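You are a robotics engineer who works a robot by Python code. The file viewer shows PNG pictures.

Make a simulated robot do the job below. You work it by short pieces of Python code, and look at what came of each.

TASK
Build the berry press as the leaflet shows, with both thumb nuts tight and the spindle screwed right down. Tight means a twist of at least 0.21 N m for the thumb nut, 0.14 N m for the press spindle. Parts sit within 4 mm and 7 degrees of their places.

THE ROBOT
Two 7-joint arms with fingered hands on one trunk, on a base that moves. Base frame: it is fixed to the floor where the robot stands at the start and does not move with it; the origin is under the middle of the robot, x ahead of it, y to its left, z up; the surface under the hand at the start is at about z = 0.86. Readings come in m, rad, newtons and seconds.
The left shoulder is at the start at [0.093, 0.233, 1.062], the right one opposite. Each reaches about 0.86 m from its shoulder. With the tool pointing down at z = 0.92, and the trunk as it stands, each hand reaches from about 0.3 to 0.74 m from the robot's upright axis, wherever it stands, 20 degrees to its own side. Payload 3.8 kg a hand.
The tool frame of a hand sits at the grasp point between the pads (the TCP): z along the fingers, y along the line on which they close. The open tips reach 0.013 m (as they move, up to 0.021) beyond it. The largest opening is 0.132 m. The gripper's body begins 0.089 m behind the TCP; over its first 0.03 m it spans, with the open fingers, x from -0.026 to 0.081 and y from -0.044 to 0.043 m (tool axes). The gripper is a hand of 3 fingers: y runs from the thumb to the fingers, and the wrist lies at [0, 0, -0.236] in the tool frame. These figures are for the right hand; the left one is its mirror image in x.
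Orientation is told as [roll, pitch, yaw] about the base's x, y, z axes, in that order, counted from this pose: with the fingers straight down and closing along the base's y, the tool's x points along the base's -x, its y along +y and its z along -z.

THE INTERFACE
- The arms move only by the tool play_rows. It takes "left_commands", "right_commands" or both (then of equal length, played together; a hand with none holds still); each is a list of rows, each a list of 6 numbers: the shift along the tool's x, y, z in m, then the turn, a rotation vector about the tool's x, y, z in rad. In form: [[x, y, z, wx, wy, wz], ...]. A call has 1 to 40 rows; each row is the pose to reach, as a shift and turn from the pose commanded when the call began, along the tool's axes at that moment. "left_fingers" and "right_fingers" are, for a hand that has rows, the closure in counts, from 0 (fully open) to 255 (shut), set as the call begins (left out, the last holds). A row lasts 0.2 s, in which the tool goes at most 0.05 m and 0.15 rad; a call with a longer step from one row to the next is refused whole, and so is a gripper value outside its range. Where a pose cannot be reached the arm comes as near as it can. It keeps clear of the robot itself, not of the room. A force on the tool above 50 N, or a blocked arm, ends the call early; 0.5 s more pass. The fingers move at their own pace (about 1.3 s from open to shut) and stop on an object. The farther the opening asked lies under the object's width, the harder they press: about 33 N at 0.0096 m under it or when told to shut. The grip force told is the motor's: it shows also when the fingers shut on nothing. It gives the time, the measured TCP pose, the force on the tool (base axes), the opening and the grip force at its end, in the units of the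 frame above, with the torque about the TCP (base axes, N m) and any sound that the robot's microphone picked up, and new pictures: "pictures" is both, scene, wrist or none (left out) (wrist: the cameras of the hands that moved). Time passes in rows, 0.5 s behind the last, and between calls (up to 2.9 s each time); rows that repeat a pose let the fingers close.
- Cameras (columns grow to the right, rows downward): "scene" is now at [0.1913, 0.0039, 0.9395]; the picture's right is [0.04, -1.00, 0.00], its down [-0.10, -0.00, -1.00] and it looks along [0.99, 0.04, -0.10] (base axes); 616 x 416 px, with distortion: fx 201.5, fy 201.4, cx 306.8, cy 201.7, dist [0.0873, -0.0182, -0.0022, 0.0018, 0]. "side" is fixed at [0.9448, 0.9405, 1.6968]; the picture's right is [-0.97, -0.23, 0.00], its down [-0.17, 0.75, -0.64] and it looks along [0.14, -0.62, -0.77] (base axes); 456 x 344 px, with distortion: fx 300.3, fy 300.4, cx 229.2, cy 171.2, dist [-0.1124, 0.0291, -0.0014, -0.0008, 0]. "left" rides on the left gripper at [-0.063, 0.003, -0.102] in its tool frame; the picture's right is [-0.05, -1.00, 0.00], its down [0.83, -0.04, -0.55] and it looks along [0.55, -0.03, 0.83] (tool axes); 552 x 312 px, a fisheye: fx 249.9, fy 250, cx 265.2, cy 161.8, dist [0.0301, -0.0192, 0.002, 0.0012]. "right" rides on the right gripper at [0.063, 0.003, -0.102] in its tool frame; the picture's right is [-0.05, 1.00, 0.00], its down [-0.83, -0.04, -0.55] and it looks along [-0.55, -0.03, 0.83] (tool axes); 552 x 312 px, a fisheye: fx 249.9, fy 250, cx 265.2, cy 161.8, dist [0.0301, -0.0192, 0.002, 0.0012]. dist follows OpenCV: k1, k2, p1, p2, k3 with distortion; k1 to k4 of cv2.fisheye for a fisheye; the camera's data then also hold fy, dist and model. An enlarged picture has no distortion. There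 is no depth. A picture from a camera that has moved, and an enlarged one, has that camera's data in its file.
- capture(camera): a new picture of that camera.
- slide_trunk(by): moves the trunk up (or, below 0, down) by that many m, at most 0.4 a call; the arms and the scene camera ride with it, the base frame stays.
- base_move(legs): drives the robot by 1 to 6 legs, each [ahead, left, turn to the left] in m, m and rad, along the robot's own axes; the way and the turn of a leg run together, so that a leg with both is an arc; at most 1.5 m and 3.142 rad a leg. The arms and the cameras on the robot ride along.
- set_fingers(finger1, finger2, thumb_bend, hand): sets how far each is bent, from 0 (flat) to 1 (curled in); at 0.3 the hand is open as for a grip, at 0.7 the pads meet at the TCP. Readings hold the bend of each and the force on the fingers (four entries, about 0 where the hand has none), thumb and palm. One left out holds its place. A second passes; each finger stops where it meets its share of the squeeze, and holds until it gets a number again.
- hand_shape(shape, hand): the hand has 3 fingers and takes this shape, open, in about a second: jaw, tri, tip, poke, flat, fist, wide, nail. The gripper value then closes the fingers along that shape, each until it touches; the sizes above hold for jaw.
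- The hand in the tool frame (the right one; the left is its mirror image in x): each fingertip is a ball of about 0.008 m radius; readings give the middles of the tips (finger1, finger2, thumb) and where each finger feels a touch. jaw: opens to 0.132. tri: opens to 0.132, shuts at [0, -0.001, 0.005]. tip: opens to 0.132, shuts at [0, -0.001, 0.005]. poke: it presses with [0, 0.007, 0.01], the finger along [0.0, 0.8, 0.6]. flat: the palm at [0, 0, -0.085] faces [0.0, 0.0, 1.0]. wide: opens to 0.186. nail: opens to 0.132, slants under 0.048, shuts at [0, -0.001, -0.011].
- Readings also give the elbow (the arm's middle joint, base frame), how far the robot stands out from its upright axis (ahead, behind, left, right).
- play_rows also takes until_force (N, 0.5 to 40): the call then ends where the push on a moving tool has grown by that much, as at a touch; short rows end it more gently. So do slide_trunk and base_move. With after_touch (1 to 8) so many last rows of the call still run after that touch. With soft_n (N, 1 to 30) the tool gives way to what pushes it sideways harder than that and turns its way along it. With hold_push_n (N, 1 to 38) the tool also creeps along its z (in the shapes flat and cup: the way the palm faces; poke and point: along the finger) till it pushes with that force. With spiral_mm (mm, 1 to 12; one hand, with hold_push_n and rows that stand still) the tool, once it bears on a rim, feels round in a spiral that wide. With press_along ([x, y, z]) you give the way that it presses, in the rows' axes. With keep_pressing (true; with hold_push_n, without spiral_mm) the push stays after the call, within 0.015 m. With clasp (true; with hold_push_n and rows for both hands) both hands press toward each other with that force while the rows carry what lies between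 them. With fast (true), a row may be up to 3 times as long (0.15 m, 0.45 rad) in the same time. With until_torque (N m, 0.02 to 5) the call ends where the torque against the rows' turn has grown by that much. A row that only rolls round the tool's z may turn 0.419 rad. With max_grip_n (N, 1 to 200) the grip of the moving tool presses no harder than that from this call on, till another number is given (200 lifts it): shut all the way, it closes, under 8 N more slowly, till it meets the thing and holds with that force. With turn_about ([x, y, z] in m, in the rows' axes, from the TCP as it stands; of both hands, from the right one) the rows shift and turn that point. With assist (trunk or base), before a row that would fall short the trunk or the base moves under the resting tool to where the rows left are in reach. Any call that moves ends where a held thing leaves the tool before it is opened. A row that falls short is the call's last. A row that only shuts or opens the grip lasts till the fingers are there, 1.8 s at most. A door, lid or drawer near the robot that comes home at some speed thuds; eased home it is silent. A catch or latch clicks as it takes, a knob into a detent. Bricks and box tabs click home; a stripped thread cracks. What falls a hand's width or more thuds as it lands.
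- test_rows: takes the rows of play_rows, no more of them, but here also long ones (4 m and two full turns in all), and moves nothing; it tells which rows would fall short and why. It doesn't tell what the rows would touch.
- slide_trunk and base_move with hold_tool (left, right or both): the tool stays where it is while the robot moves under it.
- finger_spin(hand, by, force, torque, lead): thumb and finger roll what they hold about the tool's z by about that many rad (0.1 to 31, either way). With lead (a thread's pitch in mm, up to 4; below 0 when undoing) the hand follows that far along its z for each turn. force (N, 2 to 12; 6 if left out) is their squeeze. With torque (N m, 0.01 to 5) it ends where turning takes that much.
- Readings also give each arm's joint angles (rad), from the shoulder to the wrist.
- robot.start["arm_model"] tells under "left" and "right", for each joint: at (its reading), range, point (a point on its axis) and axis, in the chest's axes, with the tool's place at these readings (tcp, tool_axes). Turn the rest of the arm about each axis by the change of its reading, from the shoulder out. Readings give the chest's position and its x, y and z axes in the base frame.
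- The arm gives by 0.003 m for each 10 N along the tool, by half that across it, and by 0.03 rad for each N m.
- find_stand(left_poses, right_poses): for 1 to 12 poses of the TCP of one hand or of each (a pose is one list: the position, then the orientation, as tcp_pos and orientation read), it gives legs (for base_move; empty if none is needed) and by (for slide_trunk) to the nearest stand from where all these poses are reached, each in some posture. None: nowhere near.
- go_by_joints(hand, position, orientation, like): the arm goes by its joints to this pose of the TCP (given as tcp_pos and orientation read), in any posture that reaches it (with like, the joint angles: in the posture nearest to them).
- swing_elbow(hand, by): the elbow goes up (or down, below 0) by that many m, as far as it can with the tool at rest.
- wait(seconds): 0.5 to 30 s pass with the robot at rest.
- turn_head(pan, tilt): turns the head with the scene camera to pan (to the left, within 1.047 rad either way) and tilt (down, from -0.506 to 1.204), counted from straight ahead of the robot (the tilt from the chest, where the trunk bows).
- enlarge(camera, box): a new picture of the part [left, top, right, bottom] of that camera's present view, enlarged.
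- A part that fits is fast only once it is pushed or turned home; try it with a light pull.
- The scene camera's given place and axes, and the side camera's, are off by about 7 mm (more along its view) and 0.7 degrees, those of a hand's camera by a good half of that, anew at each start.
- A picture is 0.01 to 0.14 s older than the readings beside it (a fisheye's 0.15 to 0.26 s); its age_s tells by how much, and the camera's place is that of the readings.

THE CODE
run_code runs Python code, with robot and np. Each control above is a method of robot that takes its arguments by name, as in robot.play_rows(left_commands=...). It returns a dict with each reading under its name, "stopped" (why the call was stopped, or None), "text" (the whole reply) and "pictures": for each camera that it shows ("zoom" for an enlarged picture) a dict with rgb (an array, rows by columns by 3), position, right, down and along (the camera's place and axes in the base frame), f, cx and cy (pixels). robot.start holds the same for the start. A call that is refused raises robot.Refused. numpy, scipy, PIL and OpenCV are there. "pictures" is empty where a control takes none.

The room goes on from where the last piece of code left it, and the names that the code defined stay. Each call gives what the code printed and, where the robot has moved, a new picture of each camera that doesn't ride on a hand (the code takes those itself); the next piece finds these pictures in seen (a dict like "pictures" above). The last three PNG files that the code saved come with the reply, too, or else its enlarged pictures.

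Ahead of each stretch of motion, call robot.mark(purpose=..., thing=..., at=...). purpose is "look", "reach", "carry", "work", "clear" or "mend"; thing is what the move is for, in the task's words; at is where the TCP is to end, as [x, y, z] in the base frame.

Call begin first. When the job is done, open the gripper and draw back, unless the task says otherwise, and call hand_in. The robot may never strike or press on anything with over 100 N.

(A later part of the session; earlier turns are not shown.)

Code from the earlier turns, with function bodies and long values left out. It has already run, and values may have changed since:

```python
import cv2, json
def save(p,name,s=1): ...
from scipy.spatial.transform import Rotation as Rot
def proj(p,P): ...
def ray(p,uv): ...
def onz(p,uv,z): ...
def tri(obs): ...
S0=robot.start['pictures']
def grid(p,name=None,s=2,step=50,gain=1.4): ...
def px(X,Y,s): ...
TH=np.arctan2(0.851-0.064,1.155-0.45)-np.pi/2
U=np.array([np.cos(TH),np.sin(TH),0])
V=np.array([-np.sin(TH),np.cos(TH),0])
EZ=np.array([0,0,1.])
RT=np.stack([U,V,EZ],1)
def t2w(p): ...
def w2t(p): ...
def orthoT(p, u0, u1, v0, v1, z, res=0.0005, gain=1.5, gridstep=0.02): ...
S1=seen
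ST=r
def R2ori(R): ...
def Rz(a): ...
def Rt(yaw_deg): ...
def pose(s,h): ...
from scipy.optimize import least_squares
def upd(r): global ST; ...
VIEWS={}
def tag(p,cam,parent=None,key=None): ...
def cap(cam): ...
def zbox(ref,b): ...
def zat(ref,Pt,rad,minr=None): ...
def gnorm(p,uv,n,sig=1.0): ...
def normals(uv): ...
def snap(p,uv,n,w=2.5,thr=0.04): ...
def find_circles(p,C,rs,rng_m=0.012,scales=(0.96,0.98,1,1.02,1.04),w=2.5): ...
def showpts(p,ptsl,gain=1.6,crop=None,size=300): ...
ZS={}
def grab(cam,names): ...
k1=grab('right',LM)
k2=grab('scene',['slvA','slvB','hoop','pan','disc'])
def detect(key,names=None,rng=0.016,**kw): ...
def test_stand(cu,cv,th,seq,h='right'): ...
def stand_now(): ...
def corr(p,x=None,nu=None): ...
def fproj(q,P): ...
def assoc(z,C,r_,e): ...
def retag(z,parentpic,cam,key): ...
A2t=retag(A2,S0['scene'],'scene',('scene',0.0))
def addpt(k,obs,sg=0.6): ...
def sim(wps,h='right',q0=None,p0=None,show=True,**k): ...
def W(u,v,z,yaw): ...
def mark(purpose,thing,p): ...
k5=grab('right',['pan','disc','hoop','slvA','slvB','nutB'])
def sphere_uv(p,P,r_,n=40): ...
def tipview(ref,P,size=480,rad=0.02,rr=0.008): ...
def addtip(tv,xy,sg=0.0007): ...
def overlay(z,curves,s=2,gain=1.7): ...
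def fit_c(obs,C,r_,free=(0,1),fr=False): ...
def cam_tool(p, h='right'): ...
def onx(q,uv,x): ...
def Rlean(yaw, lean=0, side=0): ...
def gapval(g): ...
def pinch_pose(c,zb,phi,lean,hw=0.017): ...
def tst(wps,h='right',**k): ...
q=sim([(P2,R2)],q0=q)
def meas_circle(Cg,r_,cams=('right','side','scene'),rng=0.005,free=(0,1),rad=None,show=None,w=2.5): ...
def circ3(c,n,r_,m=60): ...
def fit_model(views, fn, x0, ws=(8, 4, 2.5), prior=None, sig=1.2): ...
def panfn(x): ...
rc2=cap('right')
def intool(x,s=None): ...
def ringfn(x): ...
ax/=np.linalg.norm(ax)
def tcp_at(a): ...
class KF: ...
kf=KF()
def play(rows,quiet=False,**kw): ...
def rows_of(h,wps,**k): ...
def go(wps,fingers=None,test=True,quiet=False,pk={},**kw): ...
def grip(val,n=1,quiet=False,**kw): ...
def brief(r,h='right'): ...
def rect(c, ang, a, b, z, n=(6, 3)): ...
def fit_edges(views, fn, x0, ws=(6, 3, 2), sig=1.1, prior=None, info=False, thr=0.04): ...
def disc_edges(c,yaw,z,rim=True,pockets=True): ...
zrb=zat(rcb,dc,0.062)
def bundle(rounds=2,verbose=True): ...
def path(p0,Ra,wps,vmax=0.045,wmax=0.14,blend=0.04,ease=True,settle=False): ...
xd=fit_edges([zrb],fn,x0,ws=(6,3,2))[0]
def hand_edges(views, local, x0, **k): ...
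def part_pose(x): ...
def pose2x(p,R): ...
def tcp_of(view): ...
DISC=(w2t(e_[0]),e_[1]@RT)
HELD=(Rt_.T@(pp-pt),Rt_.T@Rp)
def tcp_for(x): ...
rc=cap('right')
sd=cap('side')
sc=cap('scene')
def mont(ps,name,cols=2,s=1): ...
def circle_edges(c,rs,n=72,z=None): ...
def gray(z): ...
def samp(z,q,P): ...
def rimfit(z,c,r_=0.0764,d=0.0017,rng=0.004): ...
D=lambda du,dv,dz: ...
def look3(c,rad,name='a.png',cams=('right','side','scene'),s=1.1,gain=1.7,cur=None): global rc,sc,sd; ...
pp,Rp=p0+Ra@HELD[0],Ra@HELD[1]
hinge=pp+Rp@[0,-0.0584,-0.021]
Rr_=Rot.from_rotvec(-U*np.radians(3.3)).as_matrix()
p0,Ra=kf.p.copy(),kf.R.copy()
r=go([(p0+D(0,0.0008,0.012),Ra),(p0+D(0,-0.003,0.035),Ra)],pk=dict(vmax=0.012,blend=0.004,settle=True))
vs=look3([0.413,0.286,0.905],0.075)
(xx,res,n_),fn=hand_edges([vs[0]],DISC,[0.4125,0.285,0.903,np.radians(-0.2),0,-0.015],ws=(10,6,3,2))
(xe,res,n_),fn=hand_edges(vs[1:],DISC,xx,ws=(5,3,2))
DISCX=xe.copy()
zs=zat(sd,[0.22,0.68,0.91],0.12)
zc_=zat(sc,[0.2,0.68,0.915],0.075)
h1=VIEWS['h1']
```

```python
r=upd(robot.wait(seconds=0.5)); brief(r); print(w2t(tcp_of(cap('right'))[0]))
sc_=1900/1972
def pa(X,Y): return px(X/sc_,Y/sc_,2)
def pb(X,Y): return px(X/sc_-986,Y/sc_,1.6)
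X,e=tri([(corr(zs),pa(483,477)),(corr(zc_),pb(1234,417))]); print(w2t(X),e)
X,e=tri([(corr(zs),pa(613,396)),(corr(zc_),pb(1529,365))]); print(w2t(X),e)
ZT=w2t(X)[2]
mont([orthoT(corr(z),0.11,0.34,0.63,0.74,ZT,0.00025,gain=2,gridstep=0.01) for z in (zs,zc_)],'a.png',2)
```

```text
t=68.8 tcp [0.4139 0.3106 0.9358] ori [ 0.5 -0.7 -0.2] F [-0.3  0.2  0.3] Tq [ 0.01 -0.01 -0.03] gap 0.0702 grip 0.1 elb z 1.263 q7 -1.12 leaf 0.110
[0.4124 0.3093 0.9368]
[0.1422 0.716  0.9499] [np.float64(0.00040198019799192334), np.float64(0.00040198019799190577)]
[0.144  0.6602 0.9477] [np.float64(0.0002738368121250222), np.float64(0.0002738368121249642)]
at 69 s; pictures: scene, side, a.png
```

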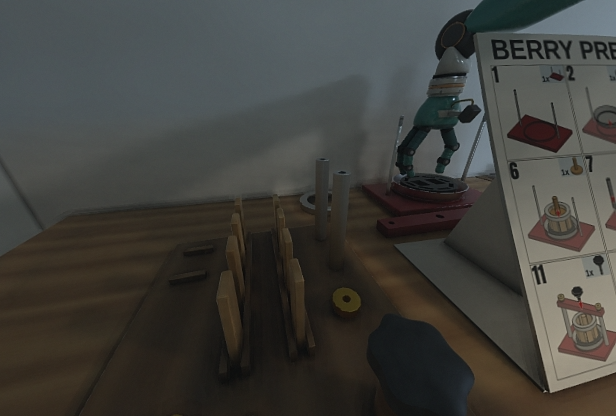

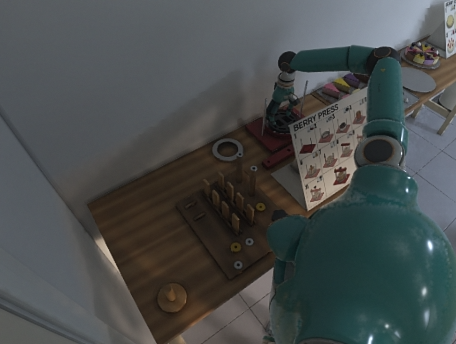

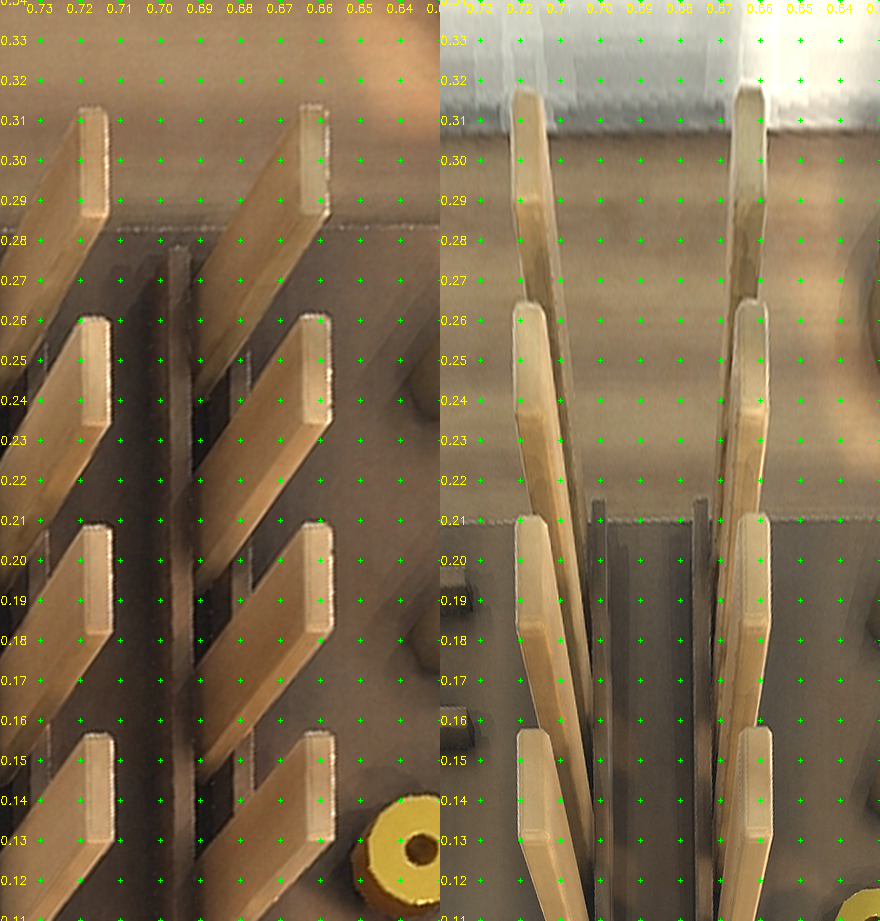

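```python
qt=cam_tool(rc2)
print('gap0: f PIP',onx(qt,px(762,334,2),0.023),'f DIP',onx(qt,px(631,252,2),0.0215),'thumb PIP',onx(qt,px(283,404,2),0.011),'DIP',onx(qt,px(430,321,2),0.0095))
print(' outer silhouette f',onx(qt,px(816,345,2),0.022),'thumb',onx(qt,px(235,425,2),0.010))
# wall: corner line of the room and table's back edge
sc2=ZS[k2]['pan']; print('corner bottom dir', [w2t(corr(sc2)['position']+ray(corr(sc2),px(469,60,1.6))[0]*t) for t in (0.7,0.75,0.8)])
hv5=ZS[k5]['pan']
zq=zbox(sd,[60,150,160,230]); 
print('table back edge',w2t(onz(corr(sc2),[px(548,129,1.6),px(900,192,1.6)],0.86)))
for nm,p_,uv in (('s0',tag(S0['scene'],'scene',key=('scene',0.0)),[[230,30],[236,120]]),('s2',tag(S1['scene'],'scene',key=('scene',2.2)),[[229,30],[236,150]])):
    pass
c1=corr(A2t); c2=corr(sc2)
def hline(q,uv): d=ray(q,uv)[0]; return w2t(q['position'])[:2],(d@RT)[:2]
(a,da),(b,db)=hline(c1,px(676,100,2.5)),hline(c2,px(469,60,1.6)); t=np.linalg.solve(np.c_[da,-db],b-a); print('room corner',a+da*t[0])
save(grid(zbox(sc,[60,60,400,260]),s=2,gain=2),'a.png')
```

```text
gap0: f PIP [[ 0.023   0.0351 -0.0415]] f DIP [[ 0.0215  0.0207 -0.01  ]] thumb PIP [[ 0.011  -0.0421 -0.0395]] DIP [[ 0.0095 -0.0202 -0.0129]]
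 outer silhouette f [[ 0.022   0.0436 -0.0437]] thumb [[ 0.01   -0.0508 -0.0441]]
corner bottom dir [array([0.4735, 1.0975, 0.9067]), array([0.5145, 1.1226, 0.8929]), array([0.5555, 1.1477, 0.8792])]
table back edge [[0.5134 1.068  0.86  ]
 [0.5197 0.8705 0.86  ]]
room corner [0.5202 1.126 ]
at 69 s; pictures: a.png
```

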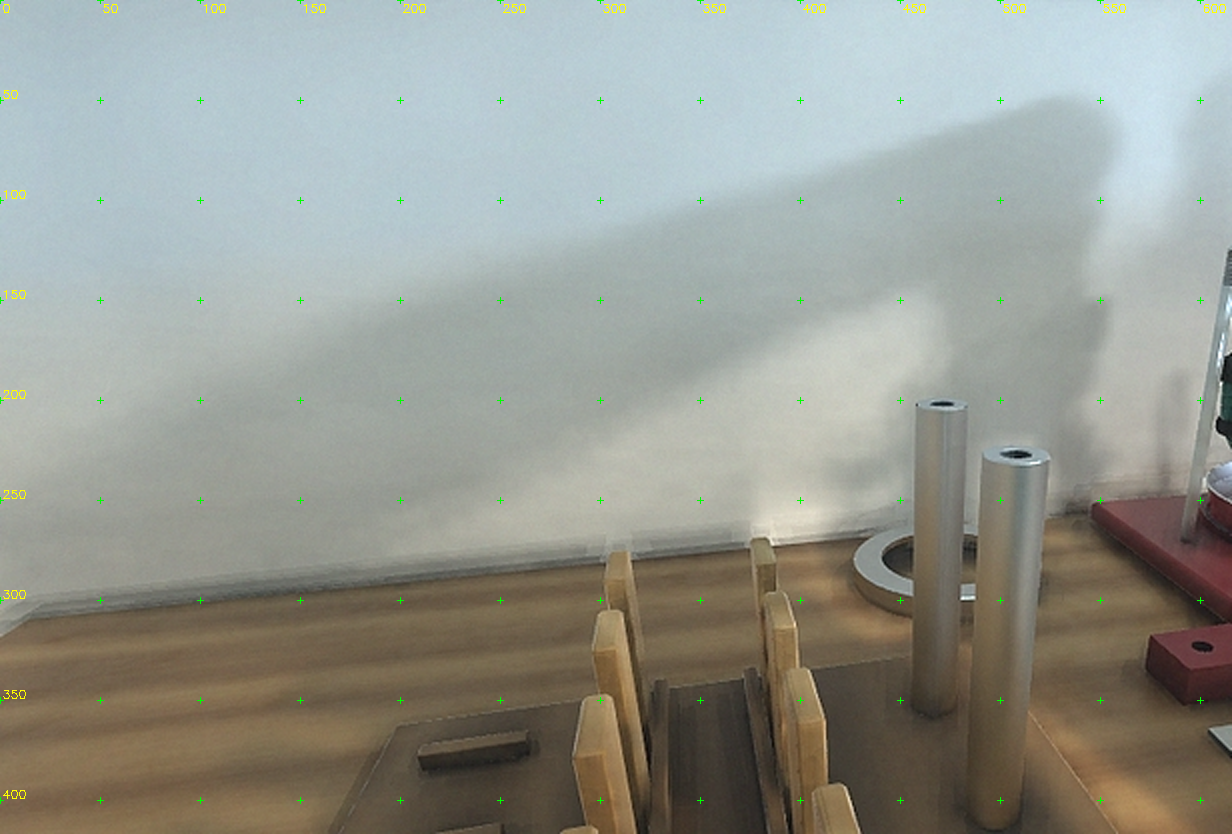

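```python
kf.reset(ST); kf.p=(kf.p+tcp_of(cap('right'))[0])/2
SW,STH,SL=0.027,0.0072,0.080; ZT=0.9495; RY=0.55
RACK={'A%d'%(i+1):[0.1422+0.052*i,0.7158+0.0005*i] for i in range(4)}; RACK.update({'B%d'%(i+1):[0.1428+0.052*i,0.6605+0.0005*i] for i in range(4)})
TIP=np.array([0,-0.0005,0.0047])
def grasp_pose(name,yaw,side=0,depth=0.010):
    R=Rlean(yaw+RY,0,side); return t2w([*RACK[name],ZT-depth])-R@TIP,R
Pg,Rg=grasp_pose('A4',0,30,0.012)
mark('reach','stave',w2t(Pg))
p0=kf.p.copy()
wps=[(p0+D(-0.005,-0.008,0.155),Rt(0)),(t2w([0.36,0.52,1.10]),Rlean(0,0,12)),(Pg+[0,0,0.12],Rg),(Pg+[0,0,0.03],Rg)]
pk=dict(blend=0.03,settle=True); sim(wps,**pk)
r=go(wps,fingers=gapval(0.018),pk=pk); print(r['right_fingertips'])
vs=look3([*RACK['A4'],0.94],0.04,'a.png'); save(grid(rc,s=2),'b.png')
```

```text
sim: min clear 0.106 end clear 0.106 maxerr 0.0000 elbow z 1.242 [ 1.64  0.97 -1.48  2.15  1.12 -1.57  0.46]
t=73.2 tcp [0.2967 0.7155 0.9724] ori [  0.3 -29.6   0.3] F [-0.3  0.8 -0.3] Tq [ 0.01 -0.04 -0.01] gap 0.0254 grip 0.0 elb z 1.242 q7 0.45 leaf 0.106
   cmdT [0.2965 0.7167 0.9726] innov mm [ 0.8 -2.3  0.8] mrad [ 4.3  6.6 -2.6]
[[0.0127, 0.0207, 0.0054], [-0.012, 0.0198, 0.0054], [0.0003, -0.0214, 0.0039]]
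at 73 s; pictures: scene, side, a.png, b.png
```

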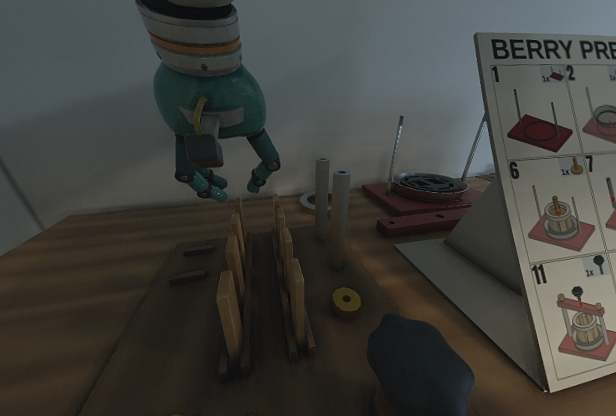

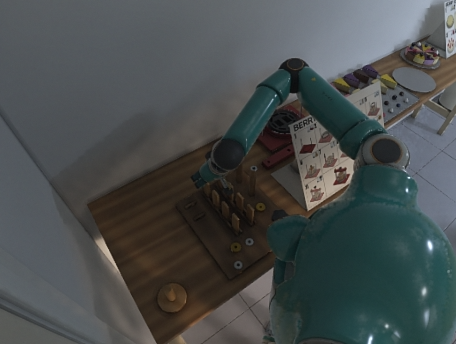

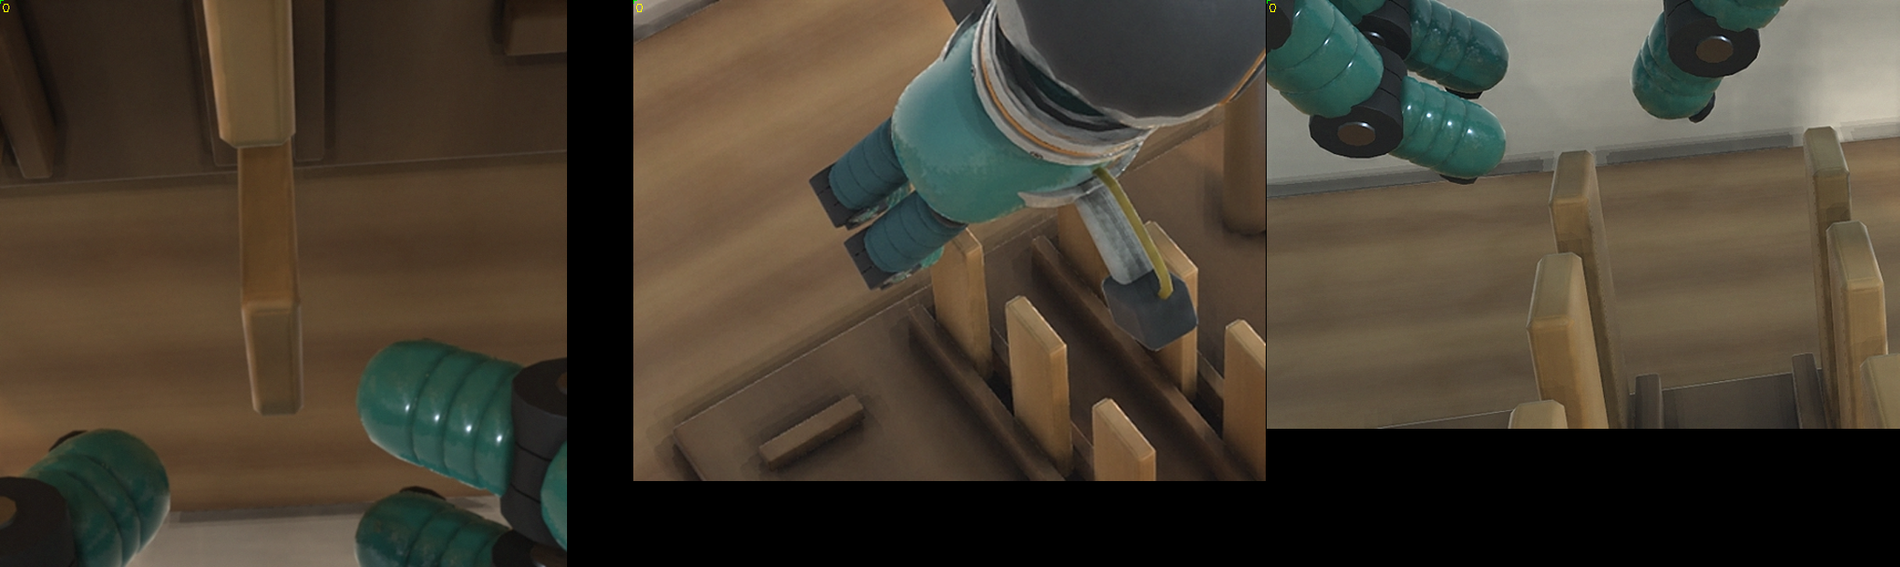

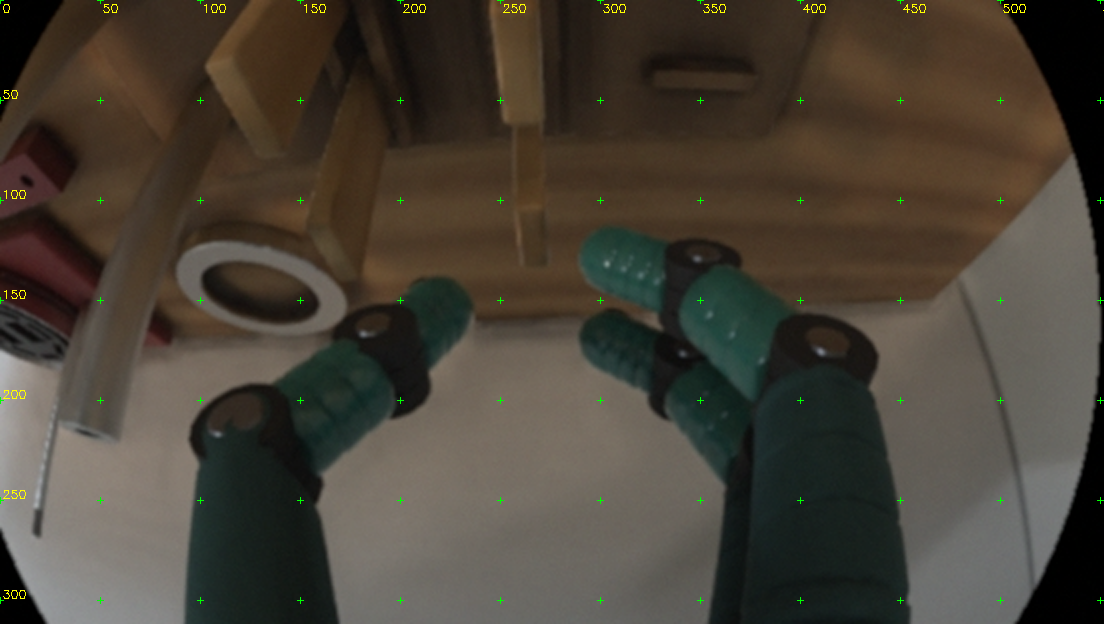

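```python
SHAPE='wide'; print(ST['right_shape'])
def gapval(g): return int(round(255*(1-g/(0.186 if SHAPE=='wide' else 0.132))))
def box_sil(cam_pos,p,R,dims,rb=0.0008,zr=None,n_long=14,n_short=5):
    # silhouette points of a rounded box; origin at the top centre, z up; returns points, tangents
    w,t,L=dims; half=np.array([w/2-rb,t/2-rb,L/2-rb]); c=np.array([0,0,-L/2]); e=R.T@(cam_pos-p)-c; P=[];Tg=[]
    for a in range(3):
        b,d=[i for i in range(3) if i!=a]
        for sb in (-1,1):
            for sd_ in (-1,1):
                vb=sb*e[b]>half[b]; vd=sd_*e[d]>half[d]
                if vb==vd: continue
                n=n_long if half[a]>0.02 else (n_short+2 if half[a]>0.006 else 4)
                for s in np.linspace(-1,1,n+2)[1:-1]:
                    q=np.zeros(3); q[a]=s*half[a]; q[b]=sb*half[b]; q[d]=sd_*half[d]; tg=np.eye(3)[a]
                    if zr is not None and not (zr[0]<=q[2]+c[2]<=zr[1]): continue
                    o=np.cross(tg,e-q); o/=np.linalg.norm(o)
                    if o[b]*sb+o[d]*sd_<0: o=-o
                    P.append(q+c+o*rb); Tg.append(tg)
    return np.array(P),np.array(Tg)
def hand_mask(view,uv):
    # True where the pixel shows the robot's fingers (teal) 
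    im=np.asarray(view['rgb']).astype(float); Hh,Ww=im.shape[:2]; out=np.zeros(len(uv),bool)
    for dx,dy in ((0,0),(3,0),(-3,0),(0,3),(0,-3)):
        i=np.clip(np.round(uv[:,1]+dy).astype(int),0,Hh-1); j=np.clip(np.round(uv[:,0]+dx).astype(int),0,Ww-1); c=im[i,j]
        out|=(c[:,1]>c[:,0]*1.25+2)
    return out
def fit_box(views,x0,free,dims=None,ws=(6,3,2),zr=None,prior=None,sig=1.0,ret=False,offs=None):
    # x: u,v,z (top centre), yaw, tilt about u, tilt about v
    x0=np.array(x0,float); x=x0.copy(); dims=dims or (SW,STH,SL); free=list(free); offs=offs or [np.zeros(3)]*len(views)
    for w in ws:
        A=[]; p,R=part_pose(x)
        for z,of in zip(views,offs):
            q=corr(z); q['position']=q['position']+of; Pl,Tl=box_sil(q['position'],p,R,dims,zr=zr); P=p+Pl@R.T; s=np.linalg.norm(P.mean(0)-q['position'])/z['f']*1000
            uv=fproj(q,P); tt=fproj(q,P+Tl@R.T*1e-4)-uv; n=np.c_[tt[:,1],-tt[:,0]]; n/=np.linalg.norm(n,axis=1,keepdims=True)
            ww=max(1.5,w*0.2/s) if w>2 else 2; t=np.arange(-ww,ww+.01,0.25); g=gnorm(z,uv[:,None]+t[None,:,None]*n[:,None],n[:,None],sig); k=g.argmax(1)
            e=uv+t[k][:,None]*n; Hh,Ww=z['rgb'].shape[:2]
            ok=(k>0)&(k<len(t)-1)&(g.max(1)>0.05)&(e[:,0]>2)&(e[:,0]<Ww-3)&(e[:,1]>2)&(e[:,1]<Hh-3)&~hand_mask(z,e)
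            A.append((q,Pl,ok,e[ok],n[ok],s,z))
        def f(y):
            xx=x.copy(); xx[free]=y; p,R=part_pose(xx); o=[((fproj(q,p+Pl[ok]@R.T)-e)*n).sum(1)*s for q,Pl,ok,e,n,s,z in A]
            pr=np.array(prior if prior is not None else [0.01]*3+[0.1]*3)[free]
            return np.concatenate(o+[(y-x0[free])/pr*0.25])
        o=least_squares(f,x[free],loss='cauchy',f_scale=max(0.15,w*0.06),x_scale=0.001); x[free]=o.x
    info=(round(float(np.median(np.abs(o.fun))),3),[int(a[2].sum()) for a in A])
    if ret:
        p,R=part_pose(x); ims=[]
        for q,Pl,ok,e,n,s,z in A: ims.append(showpts(z,[fproj(q,p+Pl@R.T)],gain=2.0,size=420))
        return x,info,ims
    return x,info
x0=[*RACK['A4'],ZT,np.radians(RY),0,0]
xs,info,ims=fit_box(vs[:1],x0,(0,1),ws=(12,6,3,2),zr=(-0.035,0.001),ret=True); print('hand',xs,info)
xs2,info,ims2=fit_box(vs[2:],x0,(1,2),ws=(10,6,3,2),zr=(-0.035,0.001),ret=True); print('scene',xs2,info)
xs3,info,ims3=fit_box([zs],x0,(0,1),ws=(8,6,3,2),zr=(-0.05,0.001),ret=True); print('side',xs3,info)
mont(ims+ims2+ims3,'a.png',3); print(w2t(tcp_of(rc)[0]))
```

```text
wide
hand [0.2998 0.7159 0.9495 0.0096 0.     0.    ] (0.034, [19])
scene [0.2982 0.718  0.9502 0.0096 0.     0.    ] (0.089, [18])
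side [0.2987 0.7169 0.9495 0.0096 0.     0.    ] (0.176, [29])
[0.2968 0.7144 0.9742]
at 73 s; pictures: a.png
```

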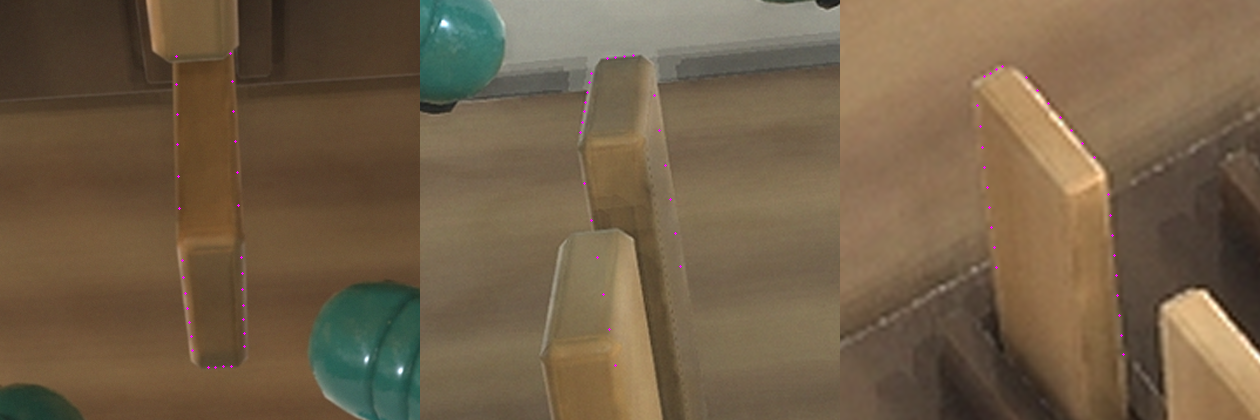

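```python
ZT=0.9498
def descend_to_stave(xs,depth,view):
    pt,Rc_=tcp_of(view); tgt=t2w([xs[0],xs[1],ZT-depth])-Rc_@TIP; d=tgt-pt; dl=d.copy(); dl[2]*=0.5
    return go([(kf.p+dl,kf.R),(kf.p+d,kf.R)],pk=dict(vmax=0.02,blend=0.004))
xs[0]=0.2993
r=descend_to_stave(xs,0.012,rc)
r=grip(255,max_grip_n=15)
def held_stave(show=None,ws=(10,6,3,2),guess=None,free=(0,1,3,4,5),zr=None):
    global HELD,rc
    rc=cap('right'); pt,Rc_=tcp_of(rc); x0=pose2x(pt+Rc_@HELD[0],Rc_@HELD[1]) if guess is None else guess
    z=zat(rc,w2t(part_pose(x0)[0]-part_pose(x0)[1][:,2]*0.03),0.04)
    x,info,ims=fit_box([z],x0,free,ws=ws,ret=True,zr=zr,prior=[.003,.003,.001,.05,.05,.03]); pp,Rp=part_pose(x); HELD=(Rc_.T@(pp-pt),Rc_.T@Rp)
    print('stave top',x[:3],'yaw,tilts deg',np.degrees(x[3:]).round(1),info,'in tool',HELD[0])
    return x,ims,z
rc=cap('right'); pt,Rc_=tcp_of(rc); pp,Rp=part_pose([xs[0],xs[1],ZT,np.radians(RY),0,0]); HELD=(Rc_.T@(pp-pt),Rc_.T@Rp)
SLOTY=DISCX[3]
def slot_pose(phi,dx=None):
    dx=DISCX if dx is None else dx; a=dx[3]+np.radians(phi); return np.array([dx[0]+0.046*np.cos(a),dx[1]+0.046*np.sin(a),dx[2]])
mark('carry','stave',[*slot_pose(270)[:2],0.96])
r=go([(kf.p+[0,0,0.10],kf.R)],pk=dict(settle=True))
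x,ims,z=held_stave(); 
sc=cap('scene'); z2=zat(sc,x[:3]-[0,0,0.04],0.055); x2,info,ims2=fit_box([z2],x,(1,2,4),ret=True); print('scene',x2[:3],np.degrees(x2[3:]),info)
mont(ims+ims2+[grid(z,s=0.8,step=1000)],'a.png',3)
```

```text
t=74.3 tcp [0.2957 0.7173 0.9399] ori [  0.3 -29.7   0.3] F [ 0.1 -0.4 -0.1] Tq [0.   0.03 0.03] gap 0.0254 grip 0.0 elb z 1.221 q7 0.48 leaf 0.087
   cmdT [0.2964 0.7182 0.9403] innov mm [-1.  -1.2 -0.4] mrad [ 3.1  1.3 -1. ]
grip: stop None gap 0.0046 N 14.6 tips [[0.0123, 0.0103, 0.005], [-0.0119, 0.0104, 0.004], [0.0008, -0.0105, 0.0042]] ff [5.4, 5.6, 0.1, 0.0, 10.9, 0.1] bend [0.69, 0.69, 0.69] F [-0.9  0.1  0.7]
t=76.9 tcp [0.2966 0.7181 1.0403] ori [  0.4 -29.7   0.2] F [-0.3 -0.4 -0.4] Tq [-0.01  0.03  0.03] gap 0.0045 grip 14.9 elb z 1.278 q7 0.38 leaf 0.136
   cmdT [0.2964 0.718  1.0404] innov mm [ 0.3  0.2 -0.1] mrad [ 2.4  1.4 -1.2]
stave top [0.3013 0.7185 1.0474] yaw,tilts deg [ 1.  -0.4 -0.9] (0.064, [35]) in tool [-0.0085 -0.0005 -0.0052]
scene [0.3013 0.7194 1.047 ] [ 1.0486 -0.9054 -0.8536] (0.124, [28])
at 77 s; pictures: scene, side, a.png
```

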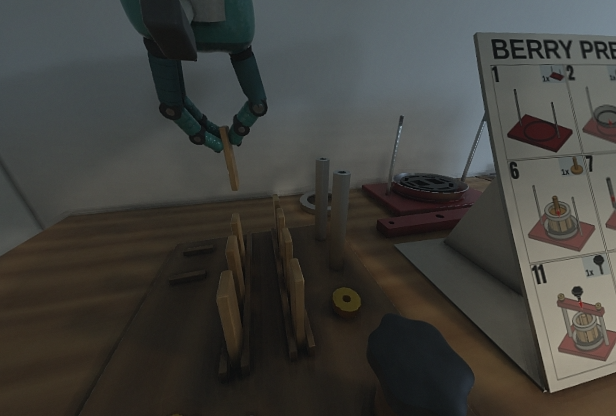

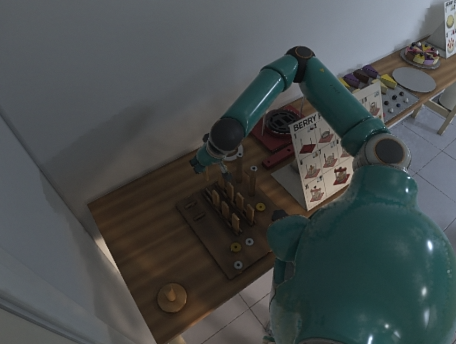

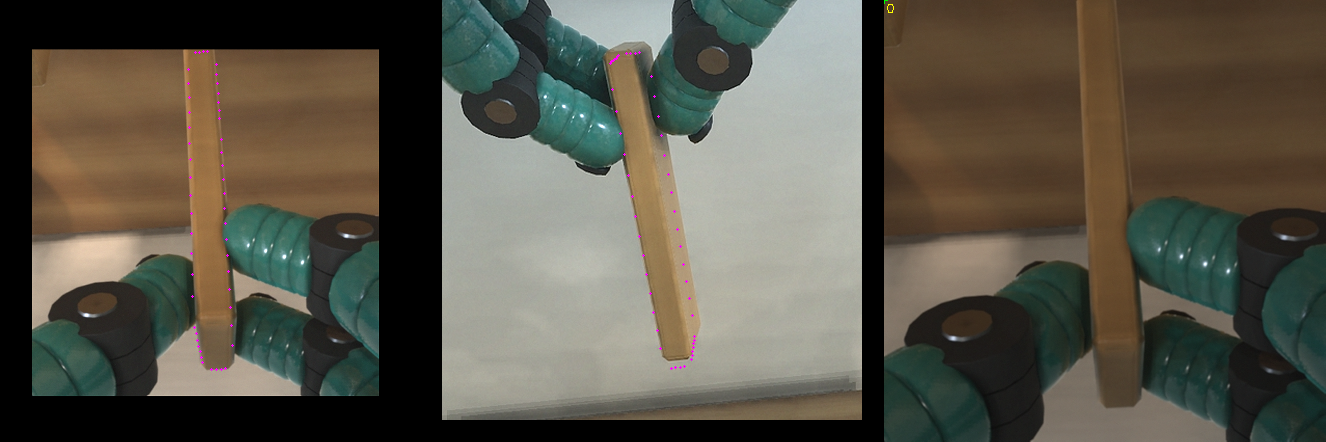

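```python
def zpts(ref,P,pad=6):
    uv=proj(corr(ref),P); Hh,Ww=ref['rgb'].shape[:2]; a=uv.min(0)-pad; b=uv.max(0)+pad; c=(a+b)/2; h=np.maximum((b-a)/2,[Ww/13,Hh/13])
    if ref['cam'] in('right','left'): h[:]=h.max()
    return zbox(ref,[max(0,c[0]-h[0]),max(0,c[1]-h[1]),min(Ww,c[0]+h[0]),min(Hh,c[1]+h[1])])
def box_corners(x,dims=None):
    w,t,L=dims or (SW,STH,SL); p,R=part_pose(x); return p+np.array([[a*w/2,b*t/2,-c*L] for a in(-1,1) for b in(-1,1) for c in(0,1)])@R.T
def search_box(views,x0,sig,dims=None,zr=None,iters=7,N=260,seed=0,offs=None):
    # cross-entropy search on the outline's edge strength
    rng=np.random.default_rng(seed); x0=np.array(x0,float); sig=np.array(sig,float); dims=dims or (SW,STH,SL); offs=offs or [np.zeros(3)]*len(views)
    mu=x0.copy(); Cv=np.diag(sig**2)
    for it in range(iters):
        p,R=part_pose(mu); S=[]
        for z,of in zip(views,offs):
            q=corr(z); q['position']=q['position']+of; Pl,Tl=box_sil(q['position'],p,R,dims,zr=zr); P=p+Pl@R.T; uv=fproj(q,P); tt=fproj(q,P+Tl@R.T*1e-4)-uv
            n=np.c_[tt[:,1],-tt[:,0]]; n/=np.linalg.norm(n,axis=1,keepdims=True); keep=~hand_mask(z,uv); S.append((z,q,Pl[keep],n[keep]))
        X=rng.multivariate_normal(mu,Cv,N); X[0]=mu
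        Rs=RT@Rot.from_rotvec(np.c_[X[:,4:6],np.zeros(N)]).as_matrix()@Rot.from_rotvec(np.c_[np.zeros((N,2)),X[:,3]]).as_matrix(); ps=t2w(X[:,:3]); sc_=np.zeros(N)
        for z,q,Pl,n in S:
            P=ps[:,None]+np.einsum('nij,kj->nki',Rs,Pl); uv=fproj(q,P.reshape(-1,3)).reshape(N,-1,2); sg=2.0 if it<3 else 1.0
            sc_+=np.sqrt(gnorm(z,uv,n[None],sg)*sg).sum(1)
        sc_-=0.15*(((X-x0)/np.maximum(sig,1e-9))**2).sum(1)
        E=X[np.argsort(-sc_)[:N//9]]; mu=E[:8].mean(0); Cv=np.cov(E.T)*1.3+np.diag((sig*0.03)**2)
    return mu
def held_stave(guess=None,sig=(.0015,.001,.0015,.03,.025,.015),zr=None,quiet=False):
    global HELD,rc
    rc=cap('right'); pt,Rc_=tcp_of(rc); x0=pose2x(pt+Rc_@HELD[0],Rc_@HELD[1]) if guess is None else guess
    z=zpts(rc,box_corners(x0),10)
    x=search_box([z],x0,sig,zr=zr)
    x,info,ims=fit_box([z],x,range(6),ws=(2,2),ret=True,zr=zr,prior=[.002,.002,.0015,.05,.05,.02]); pp,Rp=part_pose(x); HELD=(Rc_.T@(pp-pt),Rc_.T@Rp)
    if not quiet: print('stave top',x[:3],'yaw,tilts deg',np.degrees(x[3:]).round(1),info,'in tool',HELD[0],'bottom',w2t(pp-Rp[:,2]*SL))
    return x,ims,z
g=np.array([0.2993,0.7185,1.05,np.radians(0.55),0,0])
x,ims,z=held_stave(g)
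z2=zpts(sc,box_corners(g)); sd=cap('side'); z3=zpts(sd,box_corners(g))
x2=search_box([z2],x,(.002,.002,.002,.02,.02,.01)); x2,info,ims2=fit_box([z2],x2,(0,1,2,4),ws=(2,2),ret=True); print('scene',x2[:3],np.degrees(x2[3:]),info)
for dims in [(SW,t,L) for t in (0.0068,0.0072,0.0076) for L in (0.079,0.080,0.081)]:
    a=fit_box([z],x,range(6),dims,ws=(2,2)); b=fit_box([z2],x2,(0,1,2,4),dims,ws=(2,2)); print(dims,a[0][:3],a[1],b[0][:3],b[1])
mont(ims+ims2,'a.png',3,1.5)
```

```text
stave top [0.2998 0.7189 1.0482] yaw,tilts deg [ 0.5 -1.6  0.3] (0.045, [40]) in tool [-0.0076 -0.0002 -0.0066] bottom [0.2994 0.7167 0.9682]
scene [0.2995 0.7187 1.0501] [-2.3853 -1.3701  0.1052] (0.075, [42])
(0.027, 0.0068, 0.079) [0.2978 0.719  1.0493] (0.037, [41]) [0.2934 0.7177 1.0506] (0.07, [38])
(0.027, 0.0068, 0.08) [0.3014 0.7189 1.0479] (0.046, [41]) [0.299  0.7186 1.0502] (0.064, [41])
(0.027, 0.0068, 0.081) [0.2971 0.719  1.0495] (0.049, [37]) [0.2986 0.7185 1.0502] (0.069, [35])
(0.027, 0.0072, 0.079) [0.3007 0.7189 1.0477] (0.048, [39]) [0.2962 0.7183 1.0503] (0.048, [41])
(0.027, 0.0072, 0.08) [0.3008 0.7189 1.048 ] (0.034, [38]) [0.2994 0.7187 1.0501] (0.071, [42])
(0.027, 0.0072, 0.081) [0.3009 0.7189 1.0478] (0.038, [42]) [0.3022 0.7189 1.05  ] (0.078, [43])
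(0.027, 0.0076, 0.079) [0.2997 0.719  1.0484] (0.03, [39]) [0.2997 0.7191 1.0499] (0.104, [36])
(0.027, 0.0076, 0.08) [0.2987 0.719  1.0484] (0.033, [40]) [0.2997 0.7187 1.05  ] (0.08, [41])
(0.027, 0.0076, 0.081) [0.2997 0.719  1.0481] (0.05, [40]) [0.3048 0.7195 1.0496] (0.057, [37])
at 77 s; pictures: a.png
```

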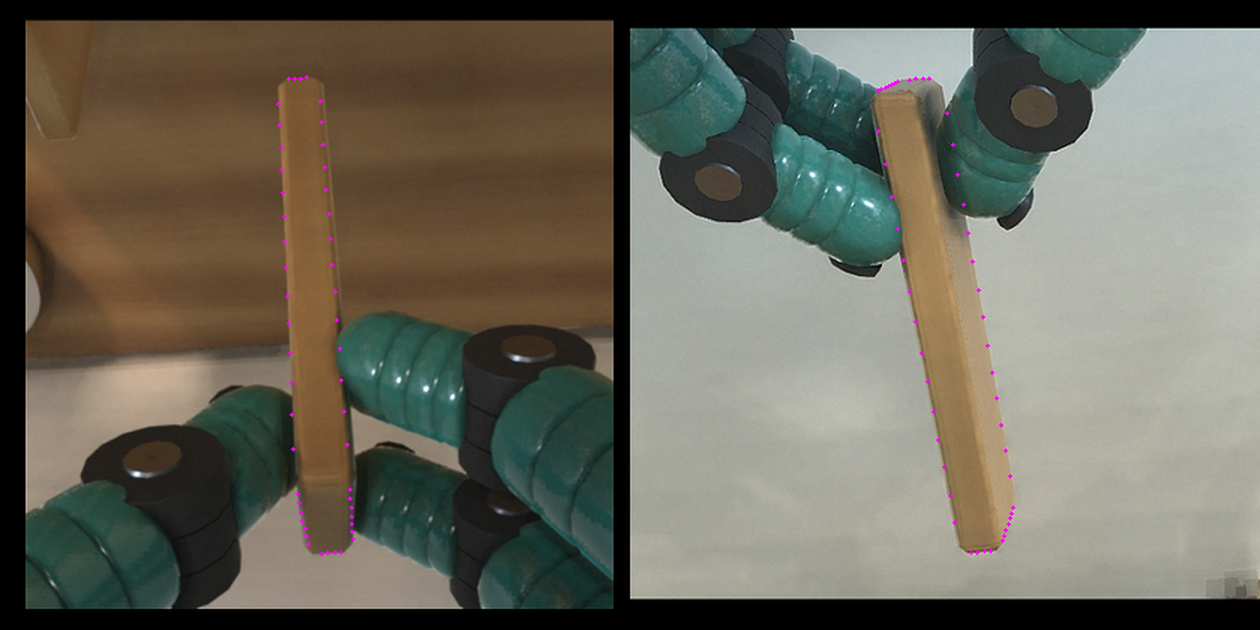

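```python
import matplotlib; matplotlib.use('Agg'); import matplotlib.pyplot as plt
pp,Rp=part_pose(x); q=corr(z); ys=np.linspace(-0.007,0.007,141); fig,ax=plt.subplots(1,2,figsize=(12,3.2))
for zz in (-0.04,-0.055,-0.07):
    P=pp+np.c_[np.full(141,-SW/2+0.001),ys,np.full(141,zz)]@Rp.T; ax[0].plot(ys*1000,samp(z,q,P))
pp0,Rp0=part_pose(xs); q0=corr(vs[0])
for xx_ in (-0.008,0,0.008):
    P=pp0+np.c_[np.full(141,xx_),ys,np.full(141,-0.001)]@Rp0.T; ax[1].plot(ys*1000,samp(vs[0],q0,P))
for a in ax: a.grid(); a.set_xticks(range(-7,8))
plt.tight_layout(); plt.savefig('a.png',dpi=80)
```

```text
Traceback (most recent call last):
  File "code65", line 2, in <module>
    import matplotlib; matplotlib.use('Agg'); import matplotlib.pyplot as plt
    ^^^^^^^^^^^^^^^^^
ModuleNotFoundError: No module named 'matplotlib'
at 77 s; pictures: none, as the robot has not moved
```

```python
def plane_img(z,o,ex,ey,xr,yr,res=0.00004,gain=2.2):
    xs_=np.arange(xr[0],xr[1],res); ys_=np.arange(yr[1],yr[0],-res); X,Y=np.meshgrid(xs_,ys_)
    uv=fproj(corr(z),o+X.reshape(-1,1)*ex+Y.reshape(-1,1)*ey).astype(np.float32)
    im=cv2.remap(np.asarray(z['rgb']),uv[:,0].reshape(X.shape),uv[:,1].reshape(X.shape),cv2.INTER_CUBIC); im=np.clip(im*gain,0,255).astype(np.uint8)
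    for k in range(int(np.ceil(xr[0]*1000)),int(xr[1]*1000)+1):
        c=int((k/1000-xr[0])/res); cv2.line(im,(c,im.shape[0]//2-6),(c,im.shape[0]//2+6),(0,255,0),1); cv2.putText(im,str(abs(k)),(c-4,im.shape[0]//2-9),0,0.4,(255,255,0),1)
    return {'rgb':im}
pp,Rp=part_pose(x); pp0,Rp0=part_pose(xs)
zb_=zpts(rc,[pp-Rp[:,2]*0.07-Rp[:,0]*0.0135],5)
mont([plane_img(zb_,pp-Rp[:,0]*0.0125,-Rp[:,1],EZ,(-0.008,0.008),(-0.083,-0.067)),plane_img(vs[0],pp0-EZ*0.001,-Rp0[:,1],Rp0[:,0],(-0.008,0.008),(0.002,0.018)),
 plane_img(zrb,t2w(slot_pose(180,[xd[0],xd[1],xd[2],xd[3]])),-U*np.cos(xd[3])-V*np.sin(xd[3]),V*np.cos(xd[3])-U*np.sin(xd[3]),(-0.008,0.008),(0.002,0.018),gain=4)],'a.png',3)
```

```text
at 77 s; pictures: a.png
```

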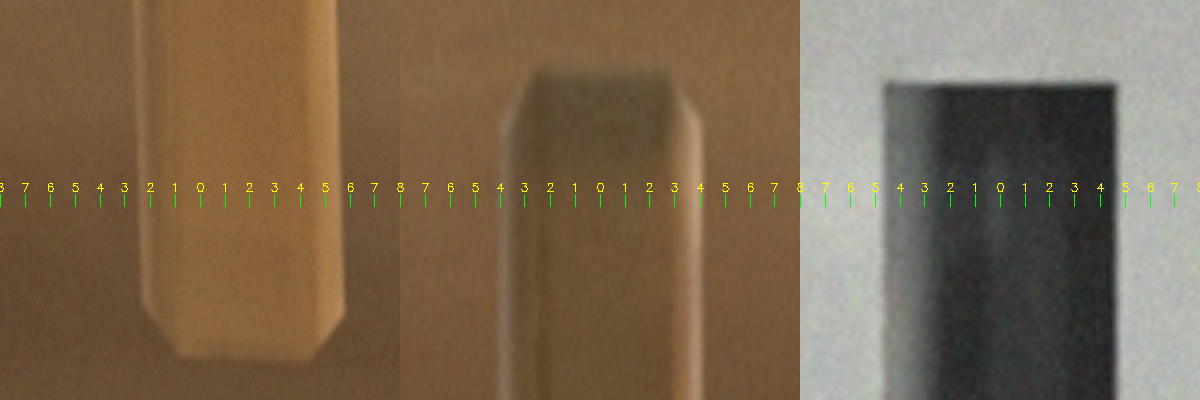

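```python
SW,STH,SL=0.028,0.008,0.080
def box_sil(cam_pos,p,R,dims,ch=0.0013,zr=None,n_long=14,n_short=5):
    w,t,L=dims; half=np.array([w/2,t/2,L/2]); c=np.array([0,0,-L/2]); e=R.T@(cam_pos-p)-c; P=[];Tg=[]
    for a in range(3):
        b,d=[i for i in range(3) if i!=a]; tg=np.eye(3)[a]
        vs_=np.array([[sb*(half[b]-i*ch),sd_*(half[d]-(1-i)*ch)] for sb in(-1,1) for sd_ in(-1,1) for i in(0,1)])
        e2=e[[b,d]]
        if abs(e2[0])<half[b] and abs(e2[1])<half[d]: continue
        dv=vs_-e2; m=-e2/np.linalg.norm(e2); ang=np.arctan2(m[0]*dv[:,1]-m[1]*dv[:,0],dv@m)
        for k in (ang.argmin(),ang.argmax()):
            n=n_long if half[a]>0.02 else (n_short+2 if half[a]>0.006 else 4)
            for s in np.linspace(-1,1,n+2)[1:-1]:
                q=np.zeros(3); q[a]=s*(half[a]-ch); q[b],q[d]=vs_[k]
                if zr is not None and not (zr[0]<=q[2]+c[2]<=zr[1]): continue
                P.append(q+c); Tg.append(tg)
    return np.array(P),np.array(Tg)
x,ims,z=held_stave(g)
x2=search_box([z2],x,(.002,.002,.002,.01,.02,.01)); x2,info,ims2=fit_box([z2],x2,(0,1,2,4),ws=(2,2),ret=True); print('scene',x2[:3],np.degrees(x2[3:]),info)
for nm in ('A3','B4','B3','A1','B1'):
    o=search_box([zs],[*RACK[nm],ZT,np.radians(RY),0,0],(.001,.001,1e-6,1e-6,1e-6,1e-6),zr=(-0.05,0.001)); print(nm,o[:2]-RACK[nm])
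mont(ims+ims2,'a.png',3,1.2)
def stave_target(phi,psi_ref,h):
    # stave upright over slot phi with its bottom h above the disc; keep the hand yaw near psi_ref
    s=slot_pose(phi); best=None
    for k in (-2,-1,0,1,2):
        P,R=tcp_for([s[0],s[1],s[2]+h+SL,DISCX[3]+np.radians(phi+90+180*k),0,0]); d=Rot.from_matrix(R.T@Rt(psi_ref)).magnitude()
        if best is None or d<best[0]: best=(d,P,R)
    return best[1:]
Ph,Rh=stave_target(270,0,0.005); print(w2t(Ph),np.degrees(R2ori(Rz(-TH)@Rh)))
wps=[(t2w([0.37,0.60,1.13]),Rh),(t2w([0.405,0.42,1.155]),Rh),(Ph+[0,0,1.14-Ph[2]],Rh),(Ph,Rh)]
pk=dict(blend=0.025,settle=True); sim(wps,**pk)
```

```text
stave top [0.2997 0.7191 1.0483] yaw,tilts deg [-0.7 -1.6  0.3] (0.063, [44]) in tool [-0.0076  0.0001 -0.0068] bottom [0.2993 0.7169 0.9683]
scene [0.299  0.7188 1.0501] [-1.0792 -1.4793 -0.0866] (0.05, [42])
A3 [ 0.0001 -0.    ]
B4 [0.0005 0.    ]
B3 [0.0004 0.0002]
A1 [0.0002 0.0001]
B1 [0.0002 0.0003]
[0.4107 0.2386 0.9783] [  2.208  -29.9504   0.3405]
sim: min clear 0.084 end clear 0.084 maxerr 0.0001 elbow z 1.296 [ 1.51  2.19 -1.85  1.87  1.59 -0.66 -1.09]
at 77 s; pictures: a.png
```

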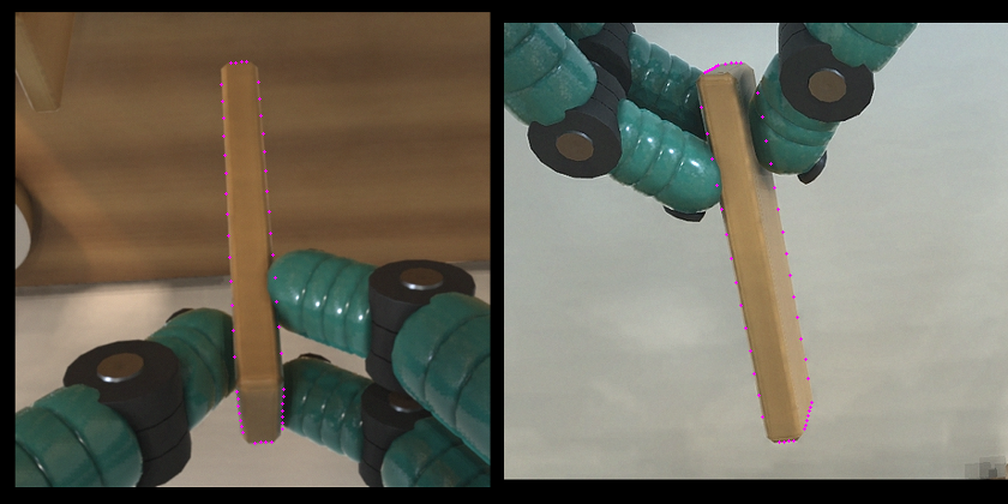

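```python
r=go(wps,pk=pk)
def disc_in(view,x0=None,free=(0,1,3),ws=(6,3,2),exclude=()):
    x0=np.array(DISCX if x0 is None else x0,float); free=list(free); Pl,Tl=DISC; keep=np.ones(len(Pl),bool)
    def fn(y):
        xx=x0.copy(); xx[free]=y; R=part_pose(np.r_[xx[:4],0,0])[1]; return t2w(xx[:3])+Pl[keep]@R.T,Tl[keep]@R.T
    q=corr(view); P=fn(x0[free])[0]; uv=fproj(q,P); keep&=~hand_mask(view,uv)
    for xs_ in exclude:
        hull=cv2.convexHull(fproj(q,box_corners(xs_)).astype(np.float32)); keep&=np.array([cv2.pointPolygonTest(hull,(float(a),float(b)),True)<-4 for a,b in uv])
    y,res,n=fit_edges([view],fn,x0[free],ws=ws,prior=np.array([.004,.004,.003,.02])[free]); xx=x0.copy(); xx[free]=y; return xx,(res,n),fn(y)[0]
PLACED={}
def measure_slot(phi,name='a.png'):
    global rc,sc,sd,HELD
    x,ims,z=held_stave(quiet=True); ex=[x]+list(PLACED.values())
    zd_=zat(rc,DISCX[:3],0.06); dh,info,Pd=disc_in(zd_,free=(0,1,2,3),ws=(10,5,3,2),exclude=ex)
    sc=cap('scene'); zq=zat(sc,[*DISCX[:2],0.94],0.06); dsn,info2,Pd2=disc_in(zq,free=(0,1),ws=(5,3,2),exclude=ex)
    sd=cap('side'); zw=zat(sd,[*DISCX[:2],0.93],0.07); dsd,info3,Pd3=disc_in(zw,free=(0,1),ws=(4,3,2),exclude=ex)
    # shift every view so that the disc lies at DISCX, then fit the stave jointly
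    offs=[RT@(DISCX[:3]-d[:3]) for d in (dh,dsn,dsd)]
    xh=x.copy(); xh[:3]+=DISCX[:3]-dh[:3]
    xj=search_box([z,zq,zw],xh,(.001,.0007,.001,.02,.006,.012),offs=offs); xj,inf=fit_box([z,zq,zw],xj,range(6),ws=(2,2),offs=offs,prior=[.002,.002,.0015,.04,.03,.02])
    s=slot_pose(phi); a=DISCX[3]+np.radians(phi); er=np.array([np.cos(a),np.sin(a),0]); et=np.array([-np.sin(a),np.cos(a),0]); out=[]
    for nm,xx in (('hand',xh),('joint',xj)):
        pp,Rp=part_pose(xx); b=w2t(pp-Rp[:,2]*SL)-s; dy=(np.degrees(xx[3]-a)-90+90)%180-90; nt=Rp[:,2]@RT
        print('  %s: bottom-slot radial %.1f tang %.1f height %.1f mm; yaw %.1f; lean radial %.1f tang %.1f'%(nm,b@er*1e3,b@et*1e3,b[2]*1e3,dy,np.degrees(nt@er),np.degrees(nt@et))); out.append((b,dy,nt))
    print('  disc: hand',((dh-DISCX)[:4]*1e3).round(1),info,'scene',((dsn-DISCX)[:2]*1e3).round(1),info2,'side',((dsd-DISCX)[:2]*1e3).round(1),info3,inf)
    if name:
        pp,Rp=part_pose(xj); tiles=[]
        zb_=zat(rc,s+[0,0,0.003],0.022)
        for v_,of,Pd_ in ((zb_,offs[0],Pd),(zq,offs[1],Pd2),(zw,offs[2],Pd3)):
            q=corr(v_); Pl,_=box_sil(q['position']+of,pp,Rp,(SW,STH,SL)); tiles.append(overlay(v_,[pp+Pl@Rp.T-of,Pd_],{'right':1.0,'scene':1.1,'side':1.4}[v_['cam']],2.0))
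        mont(tiles,name,3)
    return xj,xh,out,er,et
xj,xh,out,er,et=measure_slot(270)
```

```text
t=81.3 tcp [0.4109 0.2397 0.9803] ori [  2.1 -30.1   0.3] F [-0.2  1.1  0.5] Tq [-0.02 -0.03 -0.04] gap 0.0045 grip 14.9 elb z 1.295 q7 -1.08 leaf 0.085
   cmdT [0.4106 0.2388 0.9789] innov mm [0.2 1.1 2. ] mrad [-1.3 -2.3 -2.2]
  hand: bottom-slot radial -0.2 tang 1.8 height 5.8 mm; yaw -0.5; lean radial -0.4 tang 0.1
  joint: bottom-slot radial 0.2 tang 1.8 height 6.1 mm; yaw -2.1; lean radial -0.6 tang -0.7
  disc: hand [ 0.1 -0.7  0.5 -1.3] (0.074, 199) scene [ 0.3 -0.2] (0.107, 221) side [-0.1 -0.1] (0.15, 191) (0.065, [42, 28, 23])
at 81 s; pictures: scene, side, a.png
```

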